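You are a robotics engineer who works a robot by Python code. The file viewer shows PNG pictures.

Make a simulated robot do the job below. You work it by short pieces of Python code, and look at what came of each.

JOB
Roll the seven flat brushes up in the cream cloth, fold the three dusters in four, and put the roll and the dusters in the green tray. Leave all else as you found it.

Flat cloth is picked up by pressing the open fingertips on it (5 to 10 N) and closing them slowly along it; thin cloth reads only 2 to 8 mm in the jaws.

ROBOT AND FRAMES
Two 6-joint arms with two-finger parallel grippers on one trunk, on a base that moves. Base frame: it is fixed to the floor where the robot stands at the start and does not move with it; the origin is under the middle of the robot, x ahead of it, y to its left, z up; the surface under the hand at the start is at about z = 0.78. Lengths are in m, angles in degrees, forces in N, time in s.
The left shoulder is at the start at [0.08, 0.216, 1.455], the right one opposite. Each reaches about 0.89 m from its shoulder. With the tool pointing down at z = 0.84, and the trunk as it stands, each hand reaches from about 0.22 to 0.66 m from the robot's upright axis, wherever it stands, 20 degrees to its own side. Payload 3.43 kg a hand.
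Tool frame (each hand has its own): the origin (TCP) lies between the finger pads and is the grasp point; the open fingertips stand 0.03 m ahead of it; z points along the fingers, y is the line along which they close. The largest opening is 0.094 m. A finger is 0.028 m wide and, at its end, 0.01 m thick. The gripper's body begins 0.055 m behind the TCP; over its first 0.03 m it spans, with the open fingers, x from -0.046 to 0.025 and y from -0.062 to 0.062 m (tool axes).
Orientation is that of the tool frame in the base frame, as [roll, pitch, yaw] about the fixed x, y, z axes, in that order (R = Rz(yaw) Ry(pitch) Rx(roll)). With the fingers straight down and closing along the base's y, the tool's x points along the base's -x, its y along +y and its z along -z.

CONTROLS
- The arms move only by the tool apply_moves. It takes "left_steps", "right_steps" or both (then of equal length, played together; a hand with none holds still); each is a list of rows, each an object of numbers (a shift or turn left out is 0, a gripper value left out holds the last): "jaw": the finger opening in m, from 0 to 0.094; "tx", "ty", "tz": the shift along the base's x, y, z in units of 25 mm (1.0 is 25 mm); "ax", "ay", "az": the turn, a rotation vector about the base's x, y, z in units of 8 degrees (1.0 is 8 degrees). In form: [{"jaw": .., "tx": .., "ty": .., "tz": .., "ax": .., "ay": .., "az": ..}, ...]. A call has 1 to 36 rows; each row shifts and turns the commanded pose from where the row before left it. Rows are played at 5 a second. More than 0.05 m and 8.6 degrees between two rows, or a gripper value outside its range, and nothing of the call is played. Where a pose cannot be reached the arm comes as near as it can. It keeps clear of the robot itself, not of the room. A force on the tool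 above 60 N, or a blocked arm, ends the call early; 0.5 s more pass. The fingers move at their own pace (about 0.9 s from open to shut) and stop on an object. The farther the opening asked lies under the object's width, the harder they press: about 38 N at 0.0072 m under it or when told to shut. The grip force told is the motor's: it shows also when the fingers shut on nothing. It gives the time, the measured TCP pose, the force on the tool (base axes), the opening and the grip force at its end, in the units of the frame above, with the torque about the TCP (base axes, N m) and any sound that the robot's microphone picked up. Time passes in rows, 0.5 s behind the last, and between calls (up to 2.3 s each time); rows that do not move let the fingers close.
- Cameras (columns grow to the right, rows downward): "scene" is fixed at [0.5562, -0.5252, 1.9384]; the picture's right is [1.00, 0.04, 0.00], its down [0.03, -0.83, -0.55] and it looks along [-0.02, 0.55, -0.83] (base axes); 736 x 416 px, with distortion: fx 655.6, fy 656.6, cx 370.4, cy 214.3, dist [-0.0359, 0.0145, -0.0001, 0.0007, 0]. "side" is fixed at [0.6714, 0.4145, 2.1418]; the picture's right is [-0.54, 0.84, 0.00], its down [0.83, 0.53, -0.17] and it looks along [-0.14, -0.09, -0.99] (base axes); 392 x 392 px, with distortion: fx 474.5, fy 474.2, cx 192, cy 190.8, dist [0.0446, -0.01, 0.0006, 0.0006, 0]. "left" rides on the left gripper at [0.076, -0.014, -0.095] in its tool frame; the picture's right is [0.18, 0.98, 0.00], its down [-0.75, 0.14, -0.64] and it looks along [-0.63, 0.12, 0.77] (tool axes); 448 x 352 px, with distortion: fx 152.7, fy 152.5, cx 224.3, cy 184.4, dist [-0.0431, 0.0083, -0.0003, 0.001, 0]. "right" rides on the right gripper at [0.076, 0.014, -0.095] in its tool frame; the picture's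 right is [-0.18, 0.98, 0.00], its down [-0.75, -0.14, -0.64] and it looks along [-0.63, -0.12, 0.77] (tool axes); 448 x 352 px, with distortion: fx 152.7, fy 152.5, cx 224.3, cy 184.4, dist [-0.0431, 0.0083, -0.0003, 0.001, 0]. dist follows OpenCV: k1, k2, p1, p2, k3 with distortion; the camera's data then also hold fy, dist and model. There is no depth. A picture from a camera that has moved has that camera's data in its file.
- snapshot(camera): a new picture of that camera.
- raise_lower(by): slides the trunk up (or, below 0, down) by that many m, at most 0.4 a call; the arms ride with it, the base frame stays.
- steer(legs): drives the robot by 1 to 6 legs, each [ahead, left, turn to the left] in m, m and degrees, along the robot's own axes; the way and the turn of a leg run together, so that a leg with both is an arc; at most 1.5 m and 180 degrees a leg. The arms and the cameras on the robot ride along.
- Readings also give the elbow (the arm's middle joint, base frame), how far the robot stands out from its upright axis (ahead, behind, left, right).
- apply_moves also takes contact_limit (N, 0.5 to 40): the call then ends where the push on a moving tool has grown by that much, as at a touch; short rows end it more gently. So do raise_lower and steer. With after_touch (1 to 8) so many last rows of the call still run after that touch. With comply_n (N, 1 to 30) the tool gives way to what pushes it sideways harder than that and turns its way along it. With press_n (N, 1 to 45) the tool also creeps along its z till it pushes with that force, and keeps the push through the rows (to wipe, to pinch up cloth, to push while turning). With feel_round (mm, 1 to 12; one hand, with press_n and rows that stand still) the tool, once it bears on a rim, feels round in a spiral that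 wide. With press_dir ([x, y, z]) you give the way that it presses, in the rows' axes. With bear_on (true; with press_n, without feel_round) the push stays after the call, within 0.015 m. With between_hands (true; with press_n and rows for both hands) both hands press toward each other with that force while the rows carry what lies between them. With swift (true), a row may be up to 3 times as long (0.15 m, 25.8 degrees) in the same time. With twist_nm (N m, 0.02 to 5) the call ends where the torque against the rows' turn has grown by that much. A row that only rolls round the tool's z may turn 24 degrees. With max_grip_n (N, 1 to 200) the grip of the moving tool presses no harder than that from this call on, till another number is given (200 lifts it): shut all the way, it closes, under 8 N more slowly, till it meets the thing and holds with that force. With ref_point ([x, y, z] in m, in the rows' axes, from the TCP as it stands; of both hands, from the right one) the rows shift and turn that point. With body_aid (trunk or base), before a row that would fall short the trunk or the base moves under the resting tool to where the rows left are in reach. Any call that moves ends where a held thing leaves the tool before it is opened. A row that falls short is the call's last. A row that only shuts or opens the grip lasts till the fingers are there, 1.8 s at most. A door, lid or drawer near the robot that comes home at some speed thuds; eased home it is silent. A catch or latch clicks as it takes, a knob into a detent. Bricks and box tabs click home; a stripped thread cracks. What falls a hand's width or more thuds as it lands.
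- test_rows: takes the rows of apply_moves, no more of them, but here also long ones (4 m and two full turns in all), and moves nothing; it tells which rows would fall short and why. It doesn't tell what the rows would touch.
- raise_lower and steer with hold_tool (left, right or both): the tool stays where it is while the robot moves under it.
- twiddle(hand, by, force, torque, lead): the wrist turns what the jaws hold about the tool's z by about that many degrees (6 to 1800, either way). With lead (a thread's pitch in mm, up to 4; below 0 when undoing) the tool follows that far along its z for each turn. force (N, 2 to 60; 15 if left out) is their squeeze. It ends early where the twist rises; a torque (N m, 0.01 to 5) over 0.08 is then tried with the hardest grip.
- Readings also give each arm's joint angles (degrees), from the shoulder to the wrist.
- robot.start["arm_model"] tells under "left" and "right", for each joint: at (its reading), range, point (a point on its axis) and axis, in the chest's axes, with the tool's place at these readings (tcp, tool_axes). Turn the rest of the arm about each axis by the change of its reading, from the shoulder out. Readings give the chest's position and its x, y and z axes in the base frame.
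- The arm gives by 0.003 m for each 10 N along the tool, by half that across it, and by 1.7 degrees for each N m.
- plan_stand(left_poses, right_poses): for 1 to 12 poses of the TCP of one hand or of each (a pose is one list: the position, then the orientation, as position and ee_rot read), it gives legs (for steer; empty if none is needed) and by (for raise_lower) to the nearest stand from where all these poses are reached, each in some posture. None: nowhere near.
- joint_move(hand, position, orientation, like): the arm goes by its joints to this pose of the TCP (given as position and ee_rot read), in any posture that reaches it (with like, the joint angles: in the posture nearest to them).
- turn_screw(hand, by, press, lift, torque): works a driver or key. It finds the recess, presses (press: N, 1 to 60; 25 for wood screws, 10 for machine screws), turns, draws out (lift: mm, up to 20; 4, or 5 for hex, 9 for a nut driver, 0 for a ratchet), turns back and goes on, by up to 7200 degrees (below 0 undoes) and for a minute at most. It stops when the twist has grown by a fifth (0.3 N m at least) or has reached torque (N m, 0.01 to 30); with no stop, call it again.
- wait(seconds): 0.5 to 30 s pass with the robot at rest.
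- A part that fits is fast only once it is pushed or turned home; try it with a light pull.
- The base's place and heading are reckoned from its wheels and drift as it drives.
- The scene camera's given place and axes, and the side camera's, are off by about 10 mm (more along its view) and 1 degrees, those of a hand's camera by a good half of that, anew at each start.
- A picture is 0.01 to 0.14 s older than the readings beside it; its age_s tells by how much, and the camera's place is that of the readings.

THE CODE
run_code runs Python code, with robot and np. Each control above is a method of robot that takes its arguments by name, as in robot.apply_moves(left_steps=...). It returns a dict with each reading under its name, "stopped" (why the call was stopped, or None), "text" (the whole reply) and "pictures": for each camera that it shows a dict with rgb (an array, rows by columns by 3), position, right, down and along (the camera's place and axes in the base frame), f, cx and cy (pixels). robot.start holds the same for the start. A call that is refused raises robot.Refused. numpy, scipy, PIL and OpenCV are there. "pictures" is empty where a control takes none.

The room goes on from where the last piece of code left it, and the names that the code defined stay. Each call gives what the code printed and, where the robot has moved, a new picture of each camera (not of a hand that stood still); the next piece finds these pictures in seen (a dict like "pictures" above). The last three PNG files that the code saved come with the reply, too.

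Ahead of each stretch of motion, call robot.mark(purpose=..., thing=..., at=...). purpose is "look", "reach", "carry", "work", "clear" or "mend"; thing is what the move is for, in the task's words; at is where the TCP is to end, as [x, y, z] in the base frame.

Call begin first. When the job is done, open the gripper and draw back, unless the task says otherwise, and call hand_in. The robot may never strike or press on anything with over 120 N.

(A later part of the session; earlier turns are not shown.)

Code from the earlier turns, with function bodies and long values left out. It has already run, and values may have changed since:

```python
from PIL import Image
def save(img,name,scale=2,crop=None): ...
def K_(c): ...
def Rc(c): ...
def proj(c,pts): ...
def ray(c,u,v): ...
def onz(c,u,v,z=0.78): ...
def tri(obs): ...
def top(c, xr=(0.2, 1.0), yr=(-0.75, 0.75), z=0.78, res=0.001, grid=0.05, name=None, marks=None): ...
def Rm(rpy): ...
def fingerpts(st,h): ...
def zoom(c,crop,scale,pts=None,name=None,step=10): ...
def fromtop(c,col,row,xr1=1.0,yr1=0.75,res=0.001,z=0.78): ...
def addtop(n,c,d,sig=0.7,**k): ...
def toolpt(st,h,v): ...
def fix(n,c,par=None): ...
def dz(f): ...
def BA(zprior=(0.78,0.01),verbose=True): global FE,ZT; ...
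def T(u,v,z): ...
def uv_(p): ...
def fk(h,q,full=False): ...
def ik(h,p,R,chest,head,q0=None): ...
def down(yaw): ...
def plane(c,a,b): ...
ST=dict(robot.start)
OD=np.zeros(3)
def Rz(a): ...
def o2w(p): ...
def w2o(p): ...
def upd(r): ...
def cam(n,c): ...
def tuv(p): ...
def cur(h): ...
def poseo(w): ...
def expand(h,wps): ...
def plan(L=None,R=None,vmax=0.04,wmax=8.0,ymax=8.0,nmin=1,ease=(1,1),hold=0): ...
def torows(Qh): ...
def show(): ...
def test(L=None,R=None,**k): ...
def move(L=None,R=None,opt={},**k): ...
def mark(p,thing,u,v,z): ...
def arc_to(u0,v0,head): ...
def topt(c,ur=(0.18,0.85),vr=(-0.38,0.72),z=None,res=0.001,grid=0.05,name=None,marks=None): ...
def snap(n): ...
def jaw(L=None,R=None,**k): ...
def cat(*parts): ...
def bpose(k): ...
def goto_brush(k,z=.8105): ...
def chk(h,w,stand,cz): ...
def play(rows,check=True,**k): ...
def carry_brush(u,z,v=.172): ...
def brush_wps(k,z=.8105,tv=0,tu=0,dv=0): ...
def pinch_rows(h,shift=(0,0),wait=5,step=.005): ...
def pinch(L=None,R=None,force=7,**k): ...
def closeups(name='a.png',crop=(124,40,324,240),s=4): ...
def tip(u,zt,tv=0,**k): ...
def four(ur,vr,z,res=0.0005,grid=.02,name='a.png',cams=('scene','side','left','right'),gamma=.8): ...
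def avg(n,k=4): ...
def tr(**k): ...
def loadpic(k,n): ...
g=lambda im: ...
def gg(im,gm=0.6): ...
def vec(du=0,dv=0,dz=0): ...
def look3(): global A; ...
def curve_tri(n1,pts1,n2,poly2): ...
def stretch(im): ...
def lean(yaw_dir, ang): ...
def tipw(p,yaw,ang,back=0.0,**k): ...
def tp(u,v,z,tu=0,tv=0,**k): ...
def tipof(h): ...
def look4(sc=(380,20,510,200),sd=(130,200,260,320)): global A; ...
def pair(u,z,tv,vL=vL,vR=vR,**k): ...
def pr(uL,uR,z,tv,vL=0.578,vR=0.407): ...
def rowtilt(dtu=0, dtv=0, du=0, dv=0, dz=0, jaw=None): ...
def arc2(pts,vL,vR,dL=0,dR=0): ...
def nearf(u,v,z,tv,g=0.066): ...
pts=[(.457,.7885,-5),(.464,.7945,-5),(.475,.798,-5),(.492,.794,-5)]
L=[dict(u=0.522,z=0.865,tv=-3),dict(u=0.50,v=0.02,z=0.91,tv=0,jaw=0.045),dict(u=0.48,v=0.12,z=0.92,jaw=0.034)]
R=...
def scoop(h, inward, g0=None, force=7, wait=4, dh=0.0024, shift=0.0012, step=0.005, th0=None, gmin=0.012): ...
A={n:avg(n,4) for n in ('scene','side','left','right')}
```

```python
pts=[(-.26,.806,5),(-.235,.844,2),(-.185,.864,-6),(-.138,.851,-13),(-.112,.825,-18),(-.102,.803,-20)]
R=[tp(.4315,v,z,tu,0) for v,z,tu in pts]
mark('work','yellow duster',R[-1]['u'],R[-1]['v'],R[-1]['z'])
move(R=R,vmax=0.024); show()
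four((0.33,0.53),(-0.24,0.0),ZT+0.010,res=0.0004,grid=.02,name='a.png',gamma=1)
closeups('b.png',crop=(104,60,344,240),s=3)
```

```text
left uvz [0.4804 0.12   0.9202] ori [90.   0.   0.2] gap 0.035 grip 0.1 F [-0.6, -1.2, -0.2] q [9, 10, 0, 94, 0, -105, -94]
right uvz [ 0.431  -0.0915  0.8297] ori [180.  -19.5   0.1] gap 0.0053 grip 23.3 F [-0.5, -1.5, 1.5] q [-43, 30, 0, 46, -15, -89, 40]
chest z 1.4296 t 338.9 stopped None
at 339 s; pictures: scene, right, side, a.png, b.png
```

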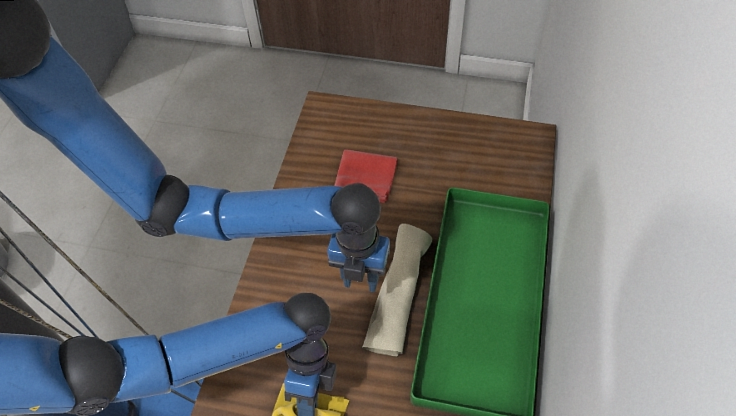

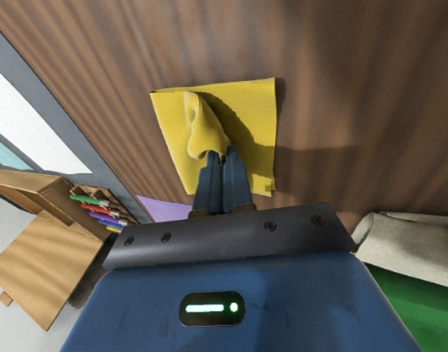

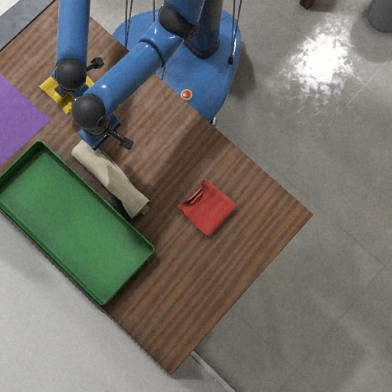

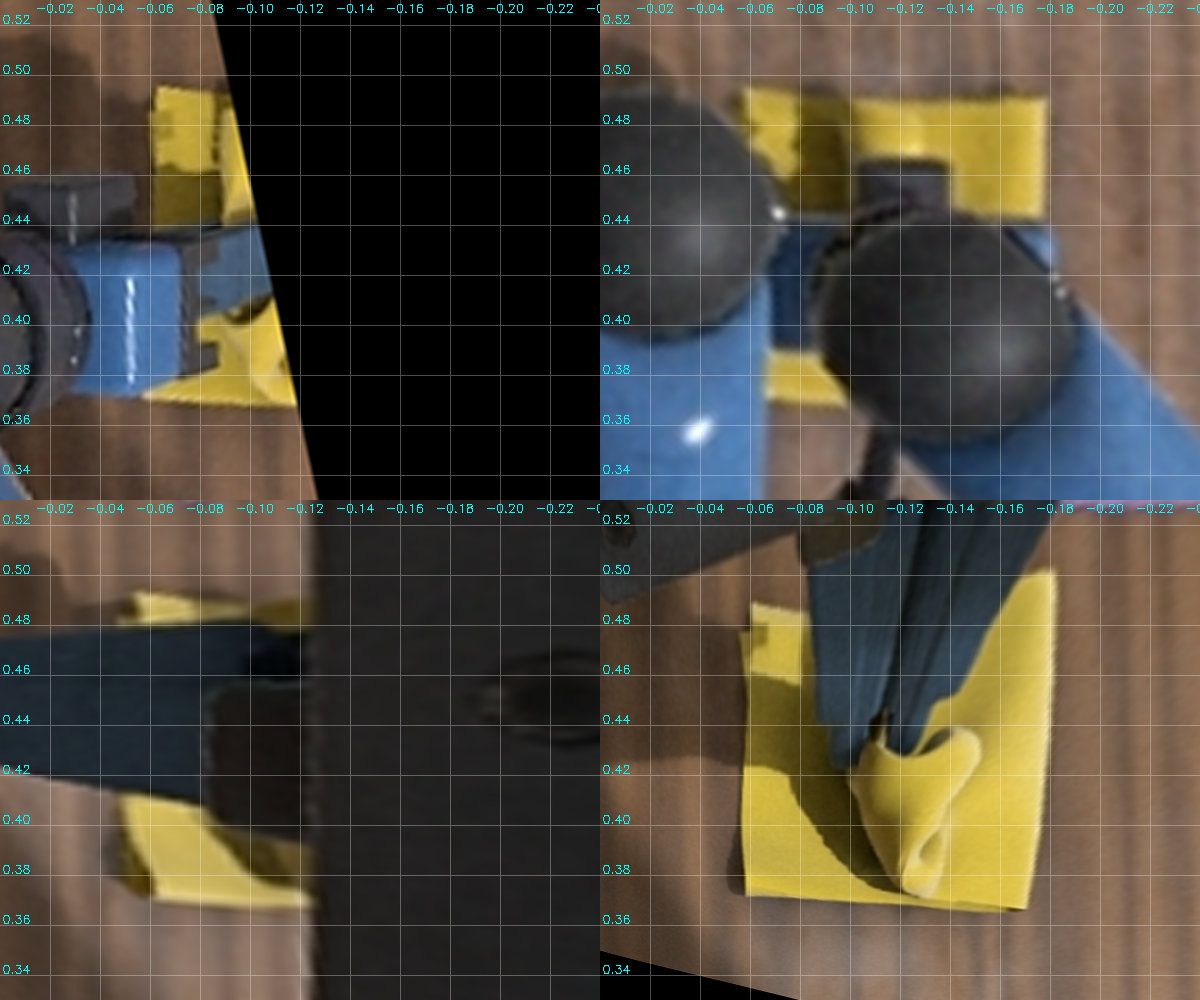

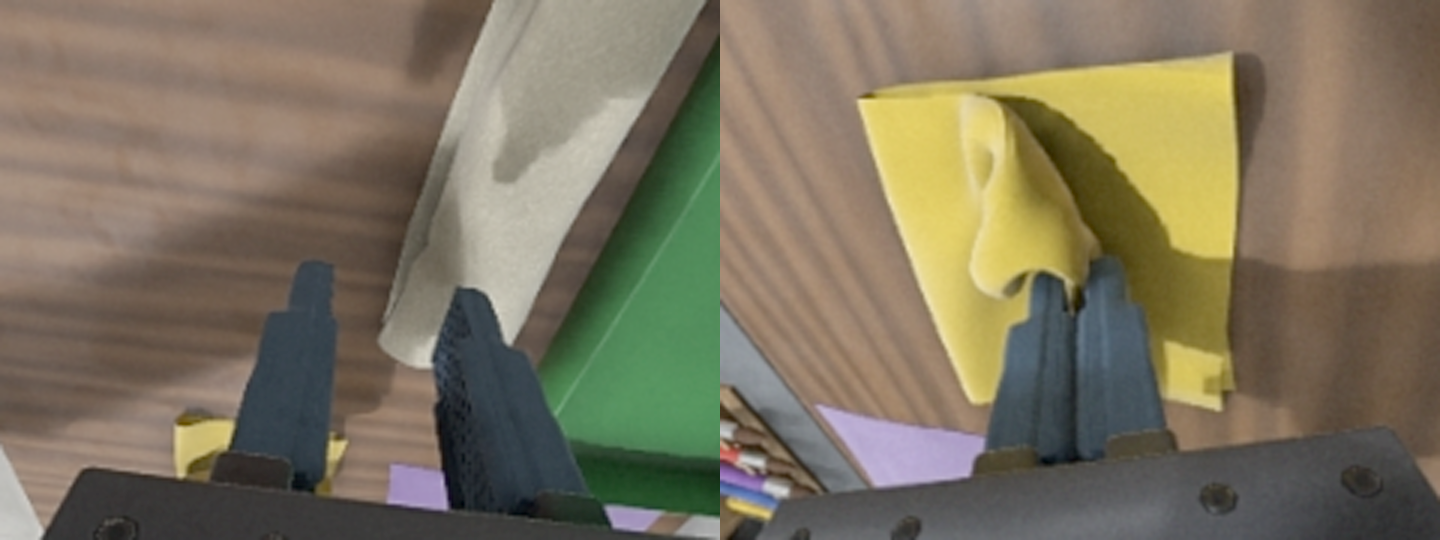

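```python
mark('clear','yellow duster',0.431,-0.085,0.84)
rows,Q=plan(R=[tp(.431,-.090,.808,-12,0,jaw=0.07)],vmax=0.02,nmin=5,hold=1)
play(rows); show()
four((0.33,0.53),(-0.24,0.0),ZT+0.010,res=0.0004,grid=.02,name='a.png',gamma=1)
A={n:avg(n,4) for n in ('scene','side','left','right')}
Image.fromarray(gg(zoom(A['right'],(130,60,330,230),6,step=10),1)).save('b.png')
```

```text
left uvz [0.4805 0.12   0.9202] ori [90.   0.   0.2] gap 0.035 grip 0.1 F [-0.7, -1.0, -0.4] q [9, 10, 0, 94, 0, -105, -94]
right uvz [ 0.4316 -0.0841  0.8368] ori [180.1 -12.5  -0.1] gap 0.0699 grip 0.0 F [0.7, -2.1, 0.6] q [-42, 27, 0, 55, -10, -89, 38]
chest z 1.4296 t 340.2 stopped None
at 340 s; pictures: scene, right, side, a.png, b.png
```

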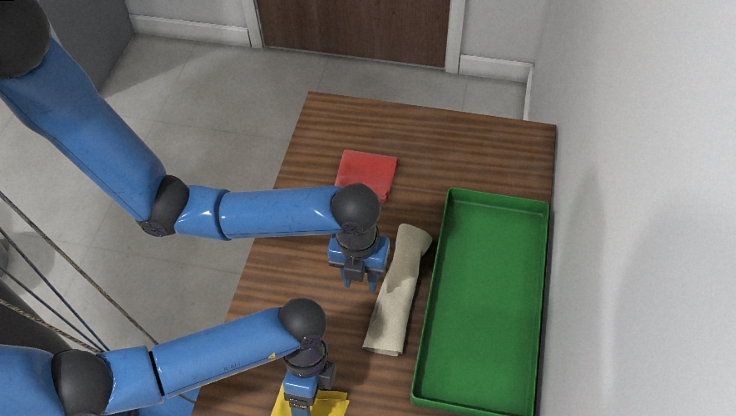

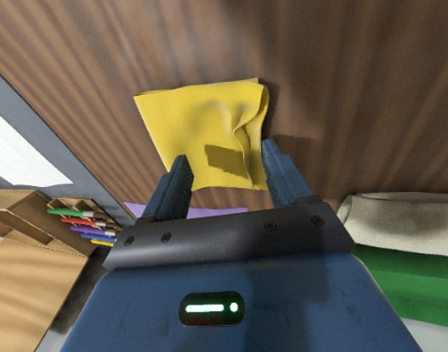

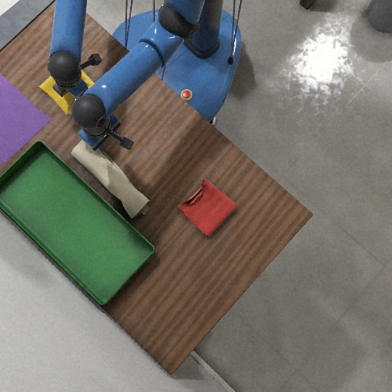

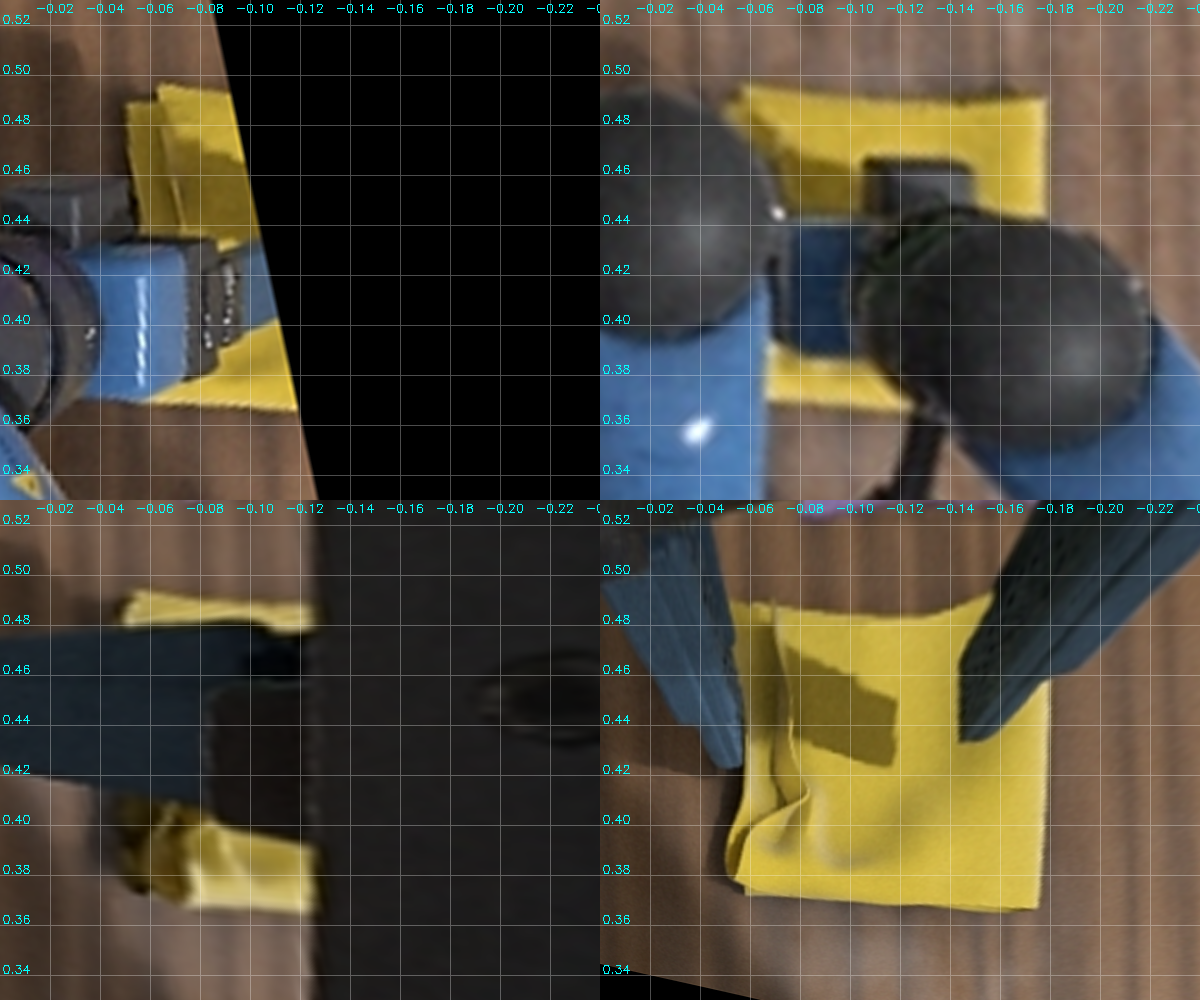

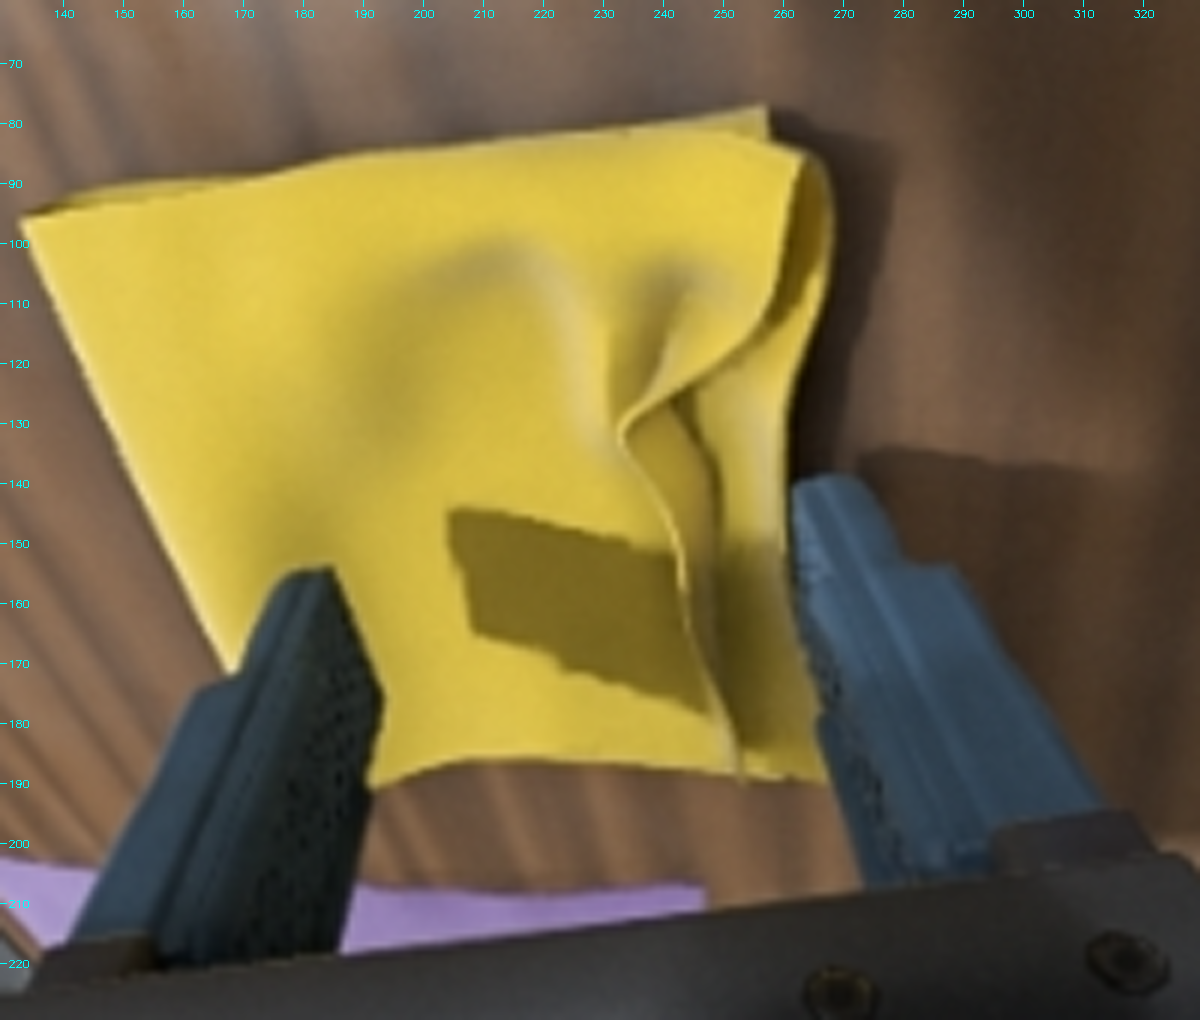

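```python
def trail(u,v,z,tu,g,s=1):
    # pad edge of the finger on the -s side (closing along v) at (u,v,z)
    a=np.radians(tu); return tp(u,v+s*g/2*np.cos(a),z+s*g/2*np.sin(a),tu,0,jaw=g)
mark('work','yellow duster',0.42,-0.015,0.825)
move(R=[trail(.422,-.108,.802,-3,.07),trail(.419,-.092,.7945,2,.07),trail(.419,-.07,.7935,2,.07),trail(.419,-.052,.793,2,.07)],vmax=0.012); show()
A={n:avg(n,4) for n in ('scene','side','left','right')}
Image.fromarray(gg(zoom(A['right'],(60,60,300,230),6,step=10),1)).save('b.png')
four((0.33,0.53),(-0.24,0.0),ZT+0.010,res=0.0004,grid=.02,name='a.png',gamma=1)
```

```text
left uvz [0.4805 0.1201 0.9201] ori [90.   0.   0.2] gap 0.035 grip 0.1 F [-0.5, -1.2, -0.2] q [9, 10, 0, 94, 0, -105, -94]
right uvz [ 0.4185 -0.018   0.8242] ori [180.1   2.2   0. ] gap 0.0699 grip 0.1 F [0.2, -1.0, 0.6] q [-44, 27, 0, 53, 2, -78, 39]
chest z 1.4296 t 342.3 stopped None
at 342 s; pictures: scene, right, side, b.png, a.png
```

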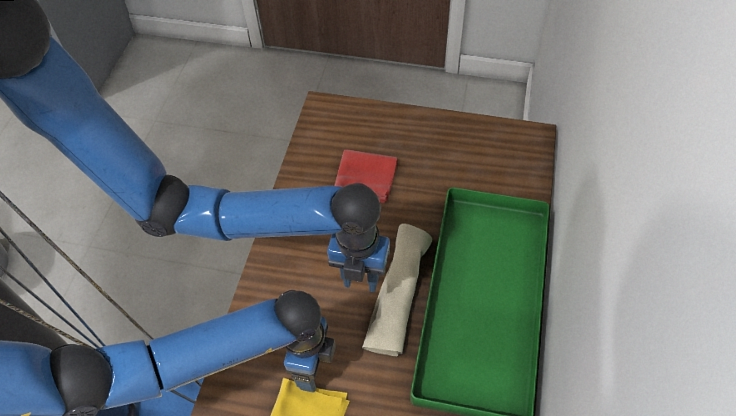

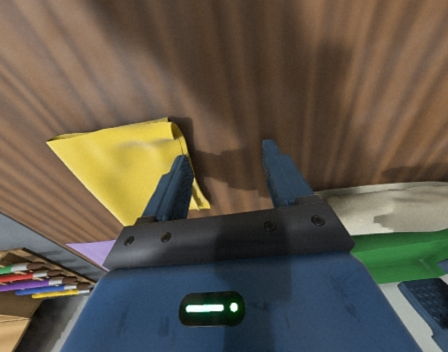

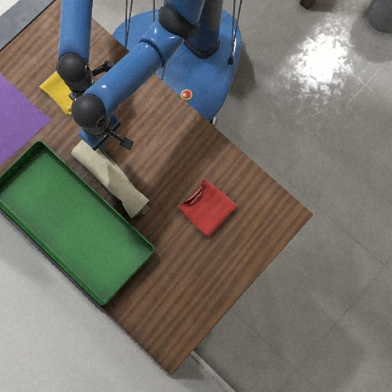

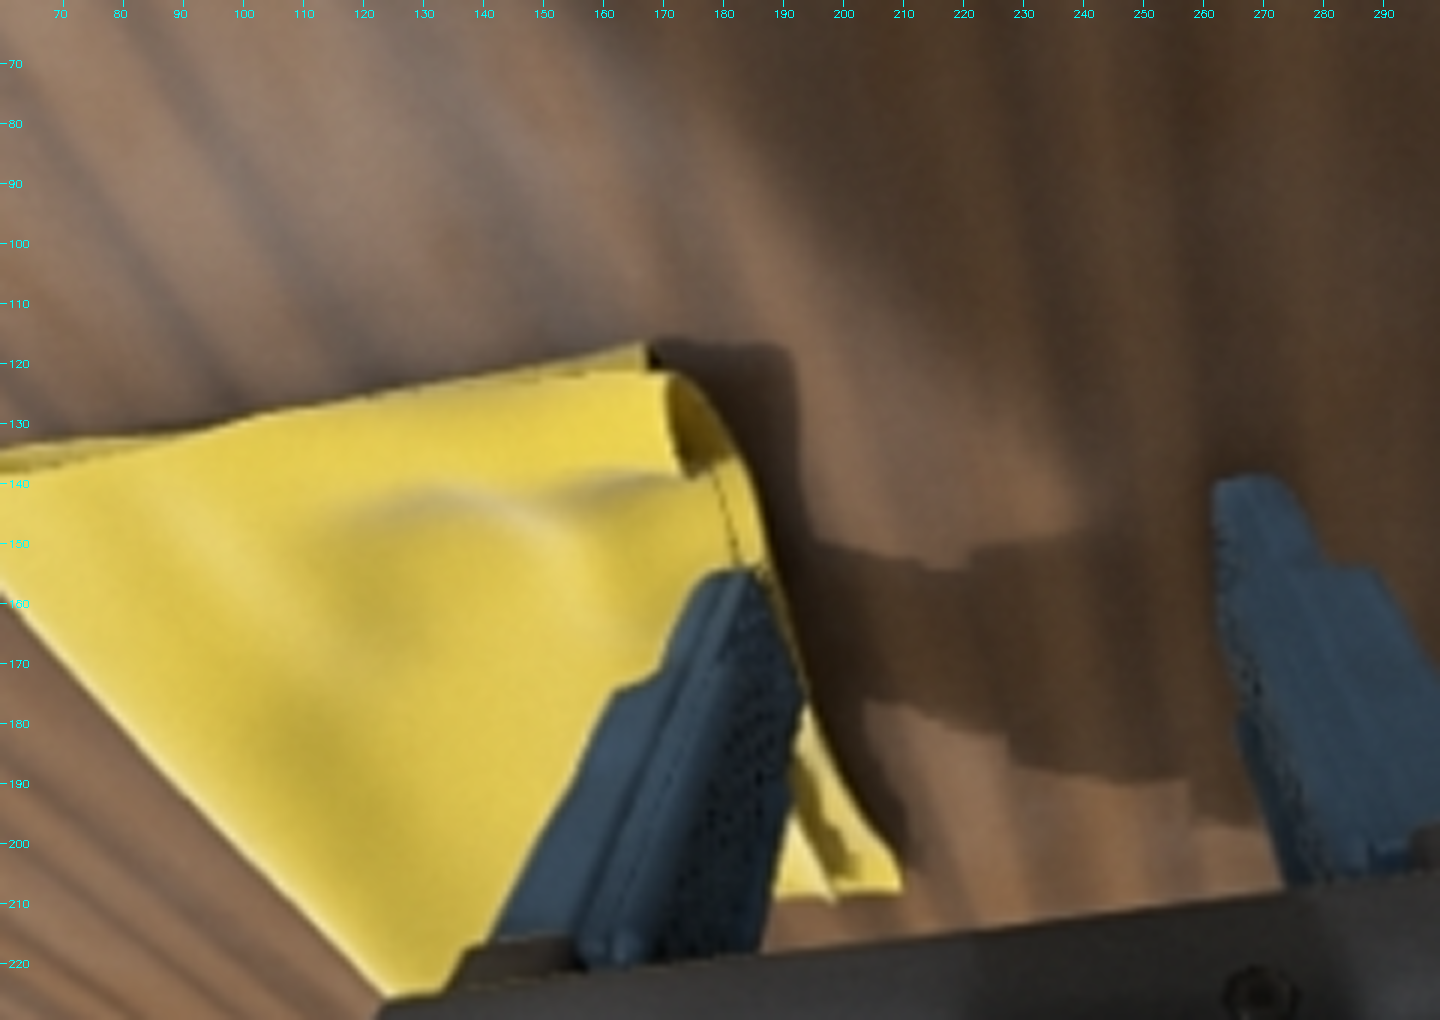

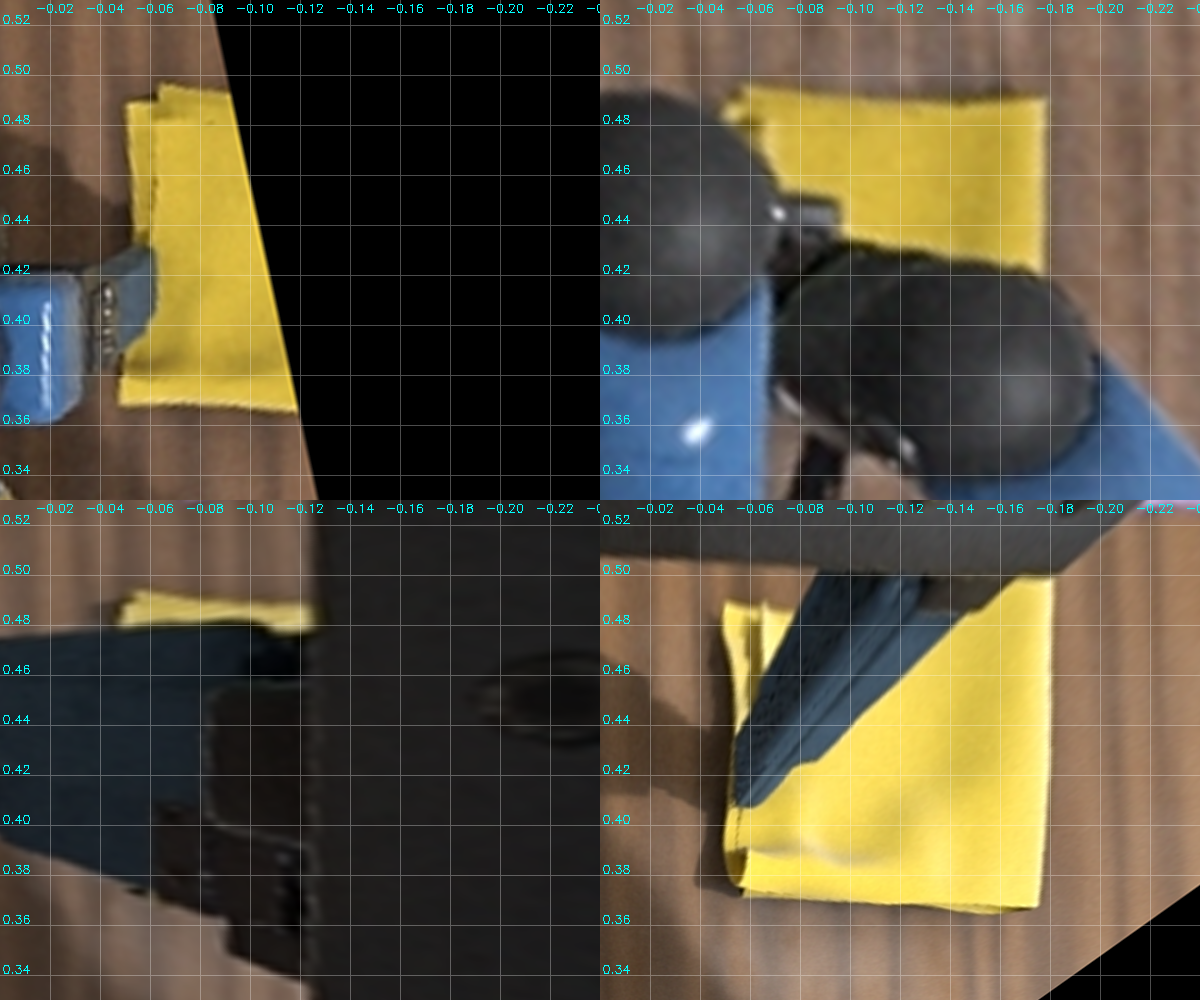

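```python
A={n:avg(n,4) for n in ('scene','side','left','right')}
im=gg(zoom(A['right'],(0,180,160,352),6,step=20),.8); Image.fromarray(im).save('b.png')
for nm,p in (('cam',(0.658,-0.39,0.90)),('camlow',(0.658,-0.39,0.78)),('edge',(0.8,-0.35,0.78)),('far',(0.658,-0.45,0.78))):
    print(nm,np.round(proj(A['right'],T(*p))))
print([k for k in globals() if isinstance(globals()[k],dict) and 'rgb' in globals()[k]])
st=robot.start['pictures']; print(st.keys())
Image.fromarray(np.hstack([st[h]['rgb'] for h in('left','right')])).resize((1792,704)).save('a.png')
```

```text
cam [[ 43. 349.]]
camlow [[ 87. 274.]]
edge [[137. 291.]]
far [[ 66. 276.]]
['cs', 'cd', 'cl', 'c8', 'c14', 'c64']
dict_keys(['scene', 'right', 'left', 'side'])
at 342 s; pictures: b.png, a.png
```

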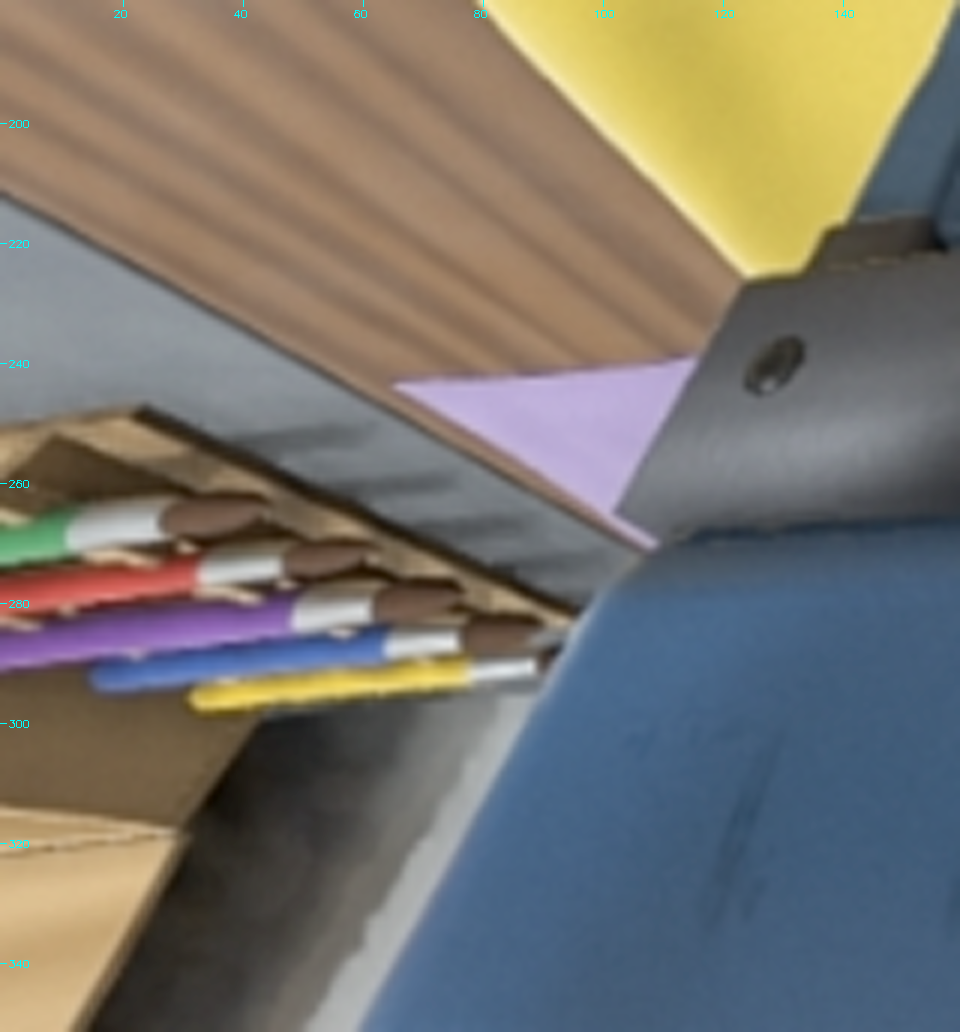

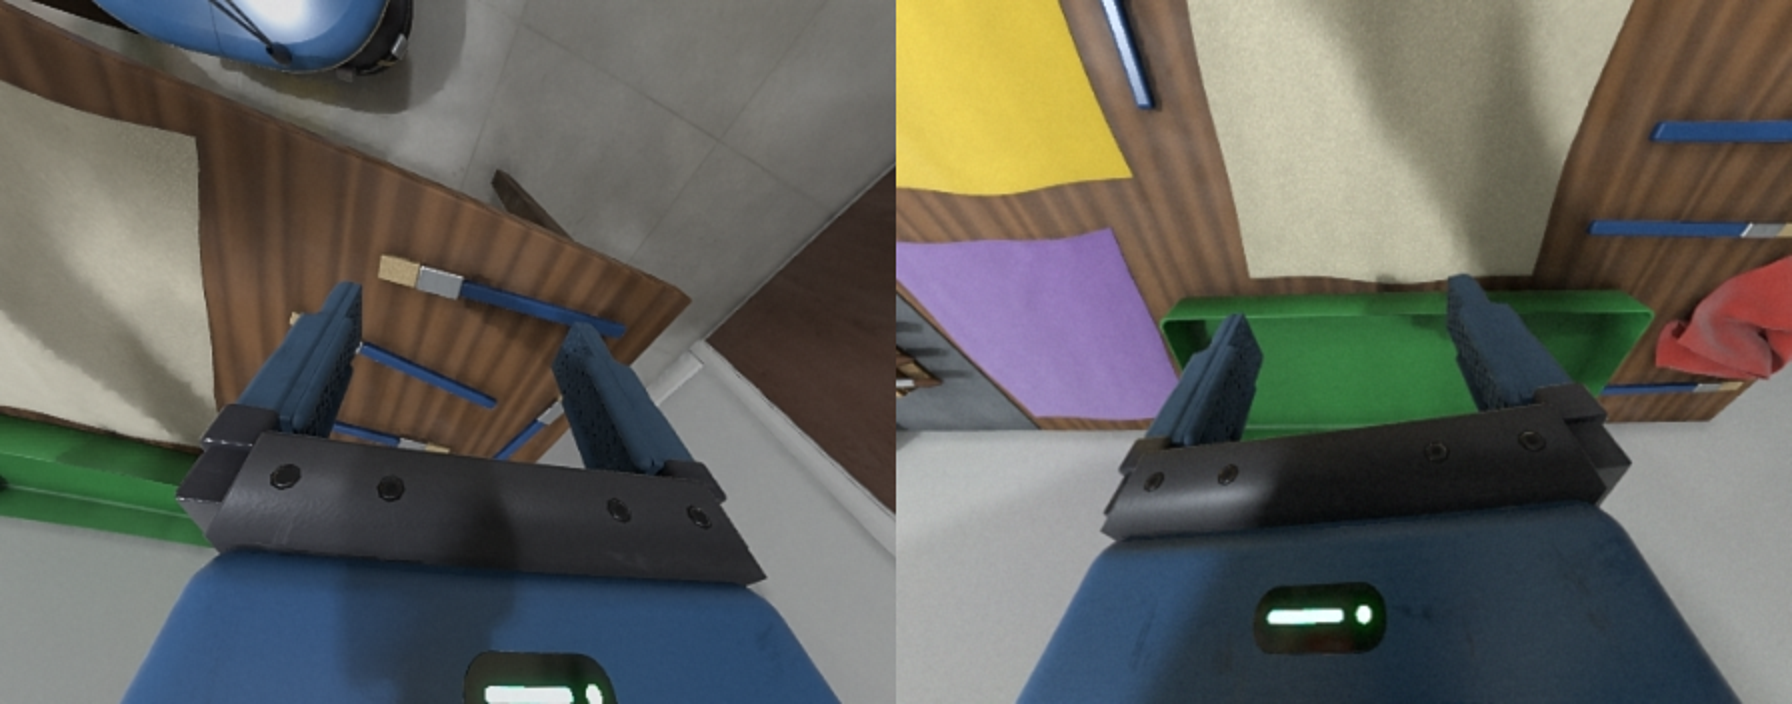

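```python
x,y,hd=ST['robot x, y, heading']; sb=tuv(o2w(np.array([x,y,0.]))); stand=(sb[0],sb[1],hd+OD[2]); print(stand)
def W(d,yaw): return (d['u'],d['v'],d['z'],yaw,d['tu'],d['tv'])
for cz in (1.26,1.28,1.30):
  print('chest',cz)
  for nm,u,z,tv in (('pinch',.658,.782,0),('above',.658,.81,0),('lift',.658,.903,-15),('d1',.62,.885,-20),('d2',.57,.845,-28),('end',.525,.795,-35),('up',.53,.85,-15)):
    print('  ',nm,chk('left',W(tp(u,-.10,z,0,tv),90),stand,cz),chk('right',W(tp(u,-.311,z,0,tv),270),stand,cz))
  for nm,v,z,tu in (('scoop',-.305,.782,3),('apex',-.21,.864,-6),('end',-.125,.80,-20)):
    print('  ',nm,chk('right',W(tp(.575,v,z,tu,0),180),stand,cz))
```

```text
(np.float64(-0.035079017167451536), np.float64(-0.11959657286118233), np.float64(-14.5))
chest 1.26
   pinch ([-13, 53, 0, 34, 0, -87, -72], 0.0, 0.534) ([-7, 55, 0, 30, 0, -85, -87], 0.0, 0.554)
   above ([-13, 52, 0, 42, 0, -93, -72], 0.0, 0.531) ([-7, 53, 0, 38, 0, -92, -87], 0.0, 0.549)
   lift ([-15, 42, 0, 76, -5, -103, -72], 0.0, 0.493) ([-8, 42, 0, 75, -1, -102, -87], 0.0, 0.509)
   d1 ([-17, 32, 0, 89, -7, -102, -71], 0.0, 0.449) ([-8, 32, 0, 90, -1, -101, -87], 0.0, 0.469)
   d2 ([-21, 18, 0, 102, -12, -94, -68], 0.0, 0.383) ([-8, 17, 0, 103, -2, -92, -87], 0.0, 0.401)
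   end ([-25, 5, 0, 107, -17, -81, -62], 0.0, 0.33) ([-9, 3, 0, 109, -3, -78, -86], 0.0, 0.336)
   up ([-20, 21, 0, 102, -7, -109, -68], 0.0, 0.398) ([-8, 20, 0, 104, -1, -109, -87], 0.0, 0.415)
   scoop ([-7, 33, 0, 70, 3, -103, 3], 0.0, 0.475)
   apex ([-20, 40, 0, 73, -6, -115, 13], 0.0, 0.473)
   end ([-33, 51, 0, 38, -18, -99, 27], 0.0, 0.468)
chest 1.28
   pinch ([-13, 55, 0, 26, 0, -81, -72], 0.0, 0.539) ([-7, 61, 0, 14, 0, -75, -87], 0.0, 0.57)
   above ([-13, 52, 0, 37, 0, -89, -72], 0.0, 0.531) ([-7, 54, 0, 32, 0, -87, -87], 0.0, 0.552)
   lift ([-15, 41, 0, 74, -5, -101, -72], 0.0, 0.489) ([-8, 41, 0, 73, -1, -100, -87], 0.0, 0.506)
   d1 ([-17, 31, 0, 88, -7, -100, -71], 0.0, 0.445) ([-8, 31, 0, 88, -1, -98, -87], 0.0, 0.465)
   d2 ([-21, 17, 0, 100, -12, -91, -67], 0.0, 0.379) ([-8, 16, 0, 101, -2, -89, -86], 0.0, 0.396)
   end ([-25, 5, 0, 104, -17, -78, -61], 0.0, 0.33) ([-9, 2, 0, 107, -3, -74, -85], 0.0, 0.332)
   up ([-20, 19, 0, 100, -6, -106, -68], 0.0, 0.389) ([-8, 18, 0, 102, -1, -105, -87], 0.0, 0.406)
   scoop ([-7, 33, 0, 67, 3, -100, 3], 0.0, 0.475)
   apex ([-20, 39, 0, 71, -6, -112, 14], 0.0, 0.469)
   end ([-33, 53, 0, 32, -18, -94, 29], 0.0, 0.473)
chest 1.3
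   pinch ([-13, 60, 0, 12, 0, -72, -72], 2.0, 0.552) ([-7, 60, 0, 12, 0, -71, -87], 5.4, 0.567)
   above ([-13, 54, 0, 30, 0, -84, -72], 0.0, 0.536) ([-7, 57, 0, 23, 0, -80, -87], 0.0, 0.56)
   lift ([-15, 40, 0, 72, -5, -98, -72], 0.0, 0.485) ([-8, 40, 0, 72, -1, -97, -87], 0.0, 0.502)
   d1 ([-17, 30, 0, 86, -7, -97, -70], 0.0, 0.441) ([-8, 29, 0, 86, -1, -95, -87], 0.0, 0.456)
   d2 ([-21, 16, 0, 97, -12, -88, -67], 0.0, 0.375) ([-8, 15, 0, 99, -2, -86, -86], 0.0, 0.392)
   end ([-25, 4, 0, 101, -17, -74, -60], 0.0, 0.327) ([-9, 2, 0, 104, -3, -70, -85], 0.0, 0.332)
   up ([-20, 18, 0, 98, -6, -103, -67], 0.0, 0.385) ([-8, 17, 0, 100, -1, -102, -86], 0.0, 0.401)
   scoop ([-7, 33, 0, 64, 3, -97, 3], 0.0, 0.475)
   apex ([-20, 39, 0, 69, -6, -109, 14], 0.0, 0.469)
   end ([-33, 56, 0, 20, -18, -87, 31], 0.0, 0.481)
at 342 s; pictures: none, as the robot has not moved
```

```python
mark('reach','purple duster',0.6585,-0.10,0.84)
L=[dict(u=0.485,v=0.115),dict(u=0.56,v=0.04,z=0.95,tv=-5),dict(u=0.657,v=-0.10,z=0.995,tv=0,jaw=0.034)]
R=[dict(v=-0.022,z=0.865),dict(u=0.53,v=-0.19,z=0.93,yaw=225,tu=0,tv=-5,jaw=0.05),dict(u=0.657,v=-0.311,z=0.995,yaw=270,tv=0,jaw=0.034)]
move(L,R)
A0={n:avg(n,2) for n in ('scene','side','left','right')}
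upd(robot.raise_lower(by=-0.155)); show()
ims=[topt(c,ur=(0.34,0.82),vr=(-0.36,-0.02),z=ZT+0.002,res=0.0007,grid=.02) for c in (A0['left'],A0['right'],snap('left'),snap('right'),A0['side'],snap('side'))]
Image.fromarray(np.vstack([np.hstack(ims[:3]),np.hstack(ims[3:])])).save('a.png')
```

```text
left uvz [ 0.6568 -0.1     0.8414] ori [90.1  0.2 -0.1] gap 0.035 grip 0.0 F [-0.7, -0.2, -1.0] q [-13, 51, 0, 41, 0, -92, -72]
right uvz [ 0.6571 -0.3105  0.8407] ori [270.   -0.1  -0. ] gap 0.0334 grip 0.0 F [1.3, -0.5, 2.8] q [-8, 54, 0, 36, 0, -89, -87]
chest z 1.2747 t 348.3 stopped None
at 348 s; pictures: scene, right, left, side, a.png
```

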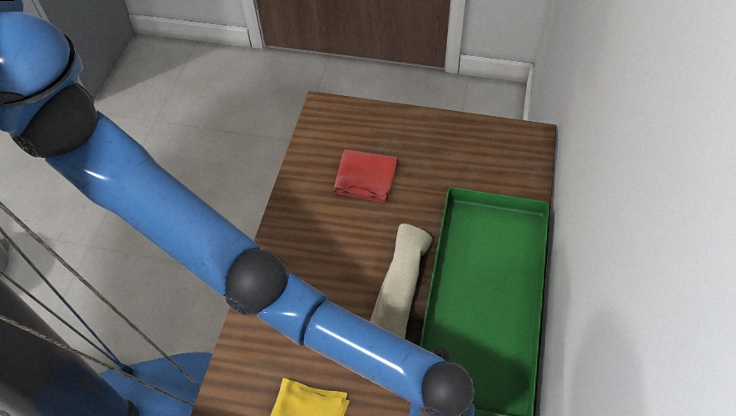

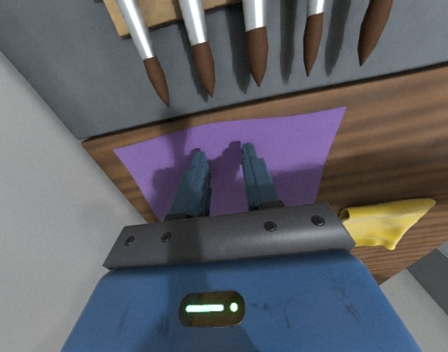

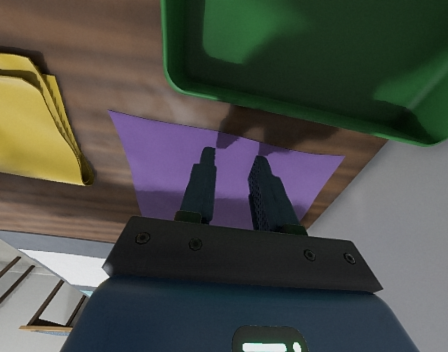

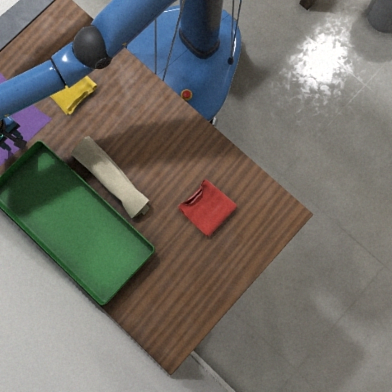

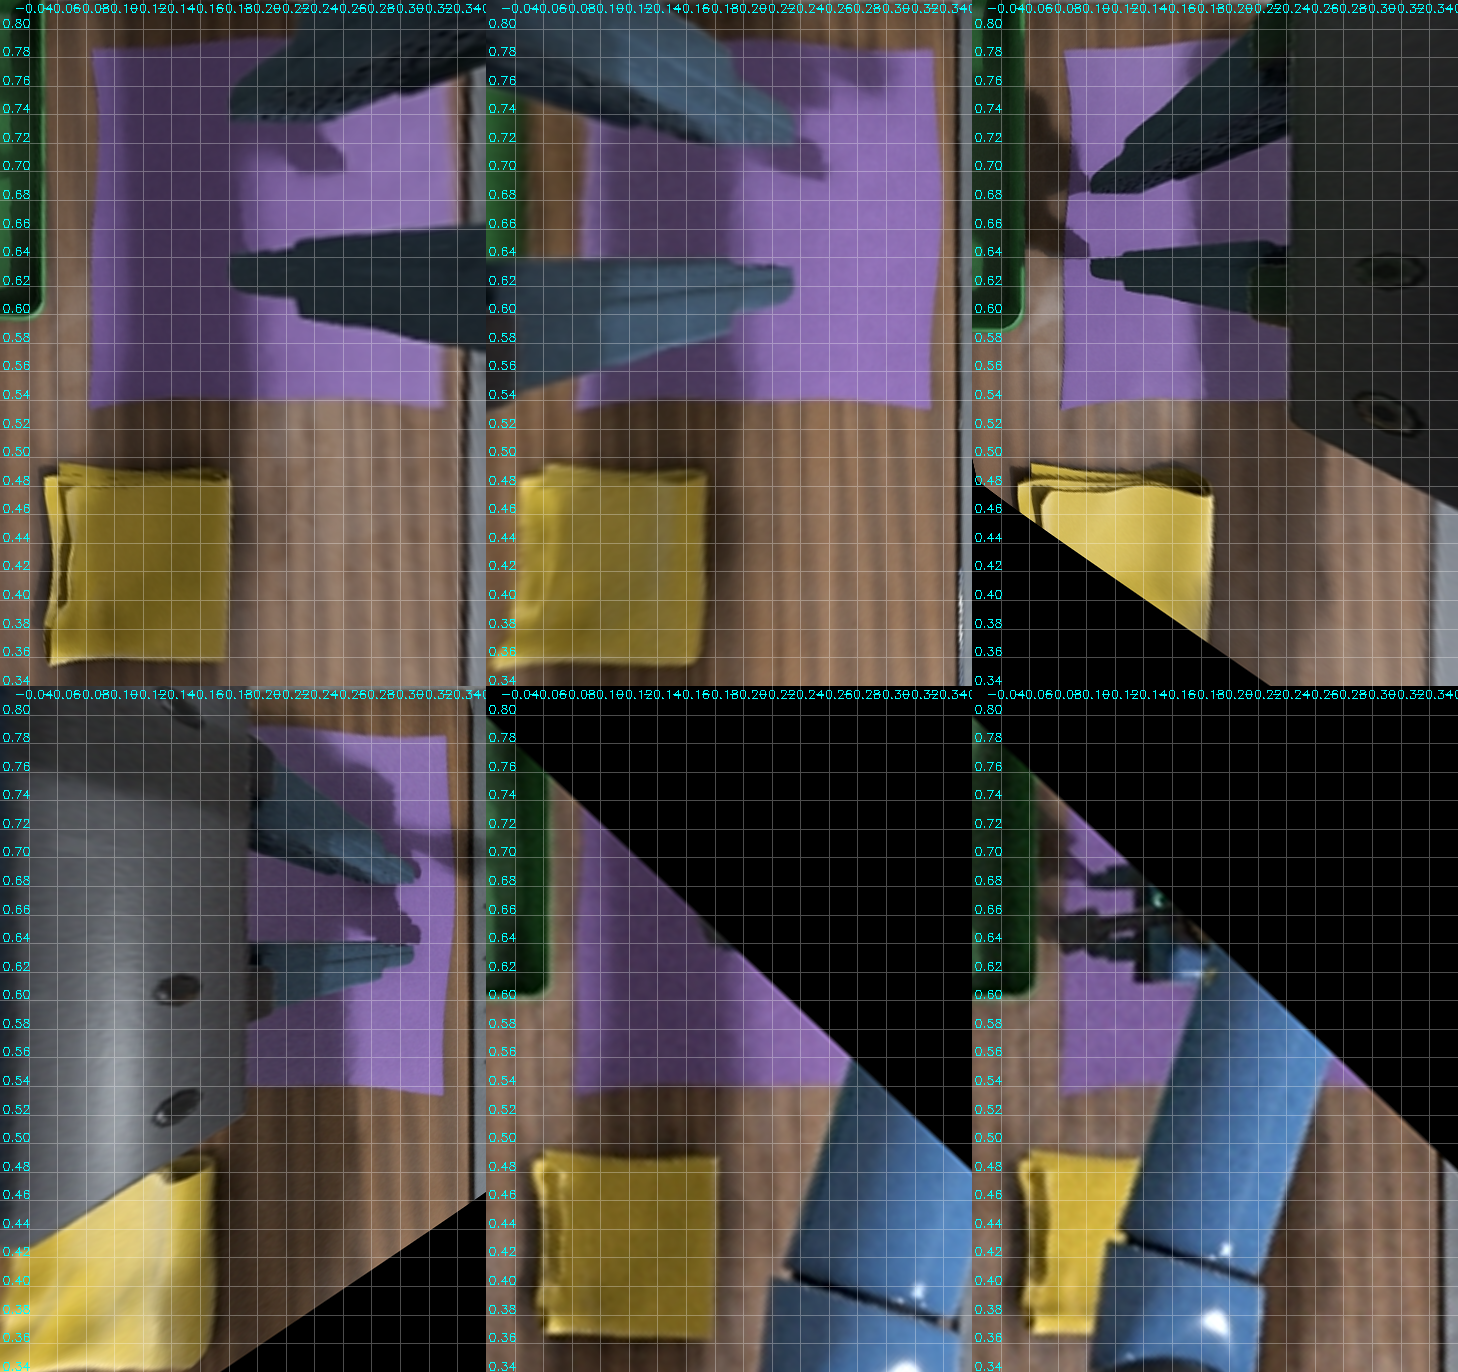

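```python
mark('reach','purple duster',0.661,-0.104,0.812)
move([dict(u=0.6615,v=-0.104,z=0.8165)],[dict(u=0.6605,v=-0.318,z=0.8165)],vmax=0.025)
pinch((0,0),(0,0),force=8,wait=4,step=0.006); show()
ims=[topt(c,ur=(0.50,0.82),vr=(-0.36,-0.06),z=ZT+0.002,res=0.0005,grid=.02) for c in (snap('left'),snap('right'))]
Image.fromarray(np.hstack(ims)).save('a.png')
closeups('b.png',crop=(144,100,304,220),s=5)
```

```text
>> right hand out of reach, approached as far as the arm can: row 6 (row 6: the arm is stretched; short by 0.0 m and 0.0 degrees)
left uvz [ 0.6616 -0.1049  0.8116] ori [90.1  0.2 -0.2] gap 0.0213 grip 0.8 F [-0.8, -0.3, 8.4] q [-13, 57, 0, 24, 0, -80, -72]
right uvz [ 0.6596 -0.3183  0.8116] ori [270.   -0.2  -0. ] gap 0.0198 grip 0.1 F [1.3, -0.4, 6.9] q [-7, 61, 0, 15, 0, -76, -88]
chest z 1.2747 t 351.5 stopped None
at 352 s; pictures: scene, right, left, side, a.png, b.png
```

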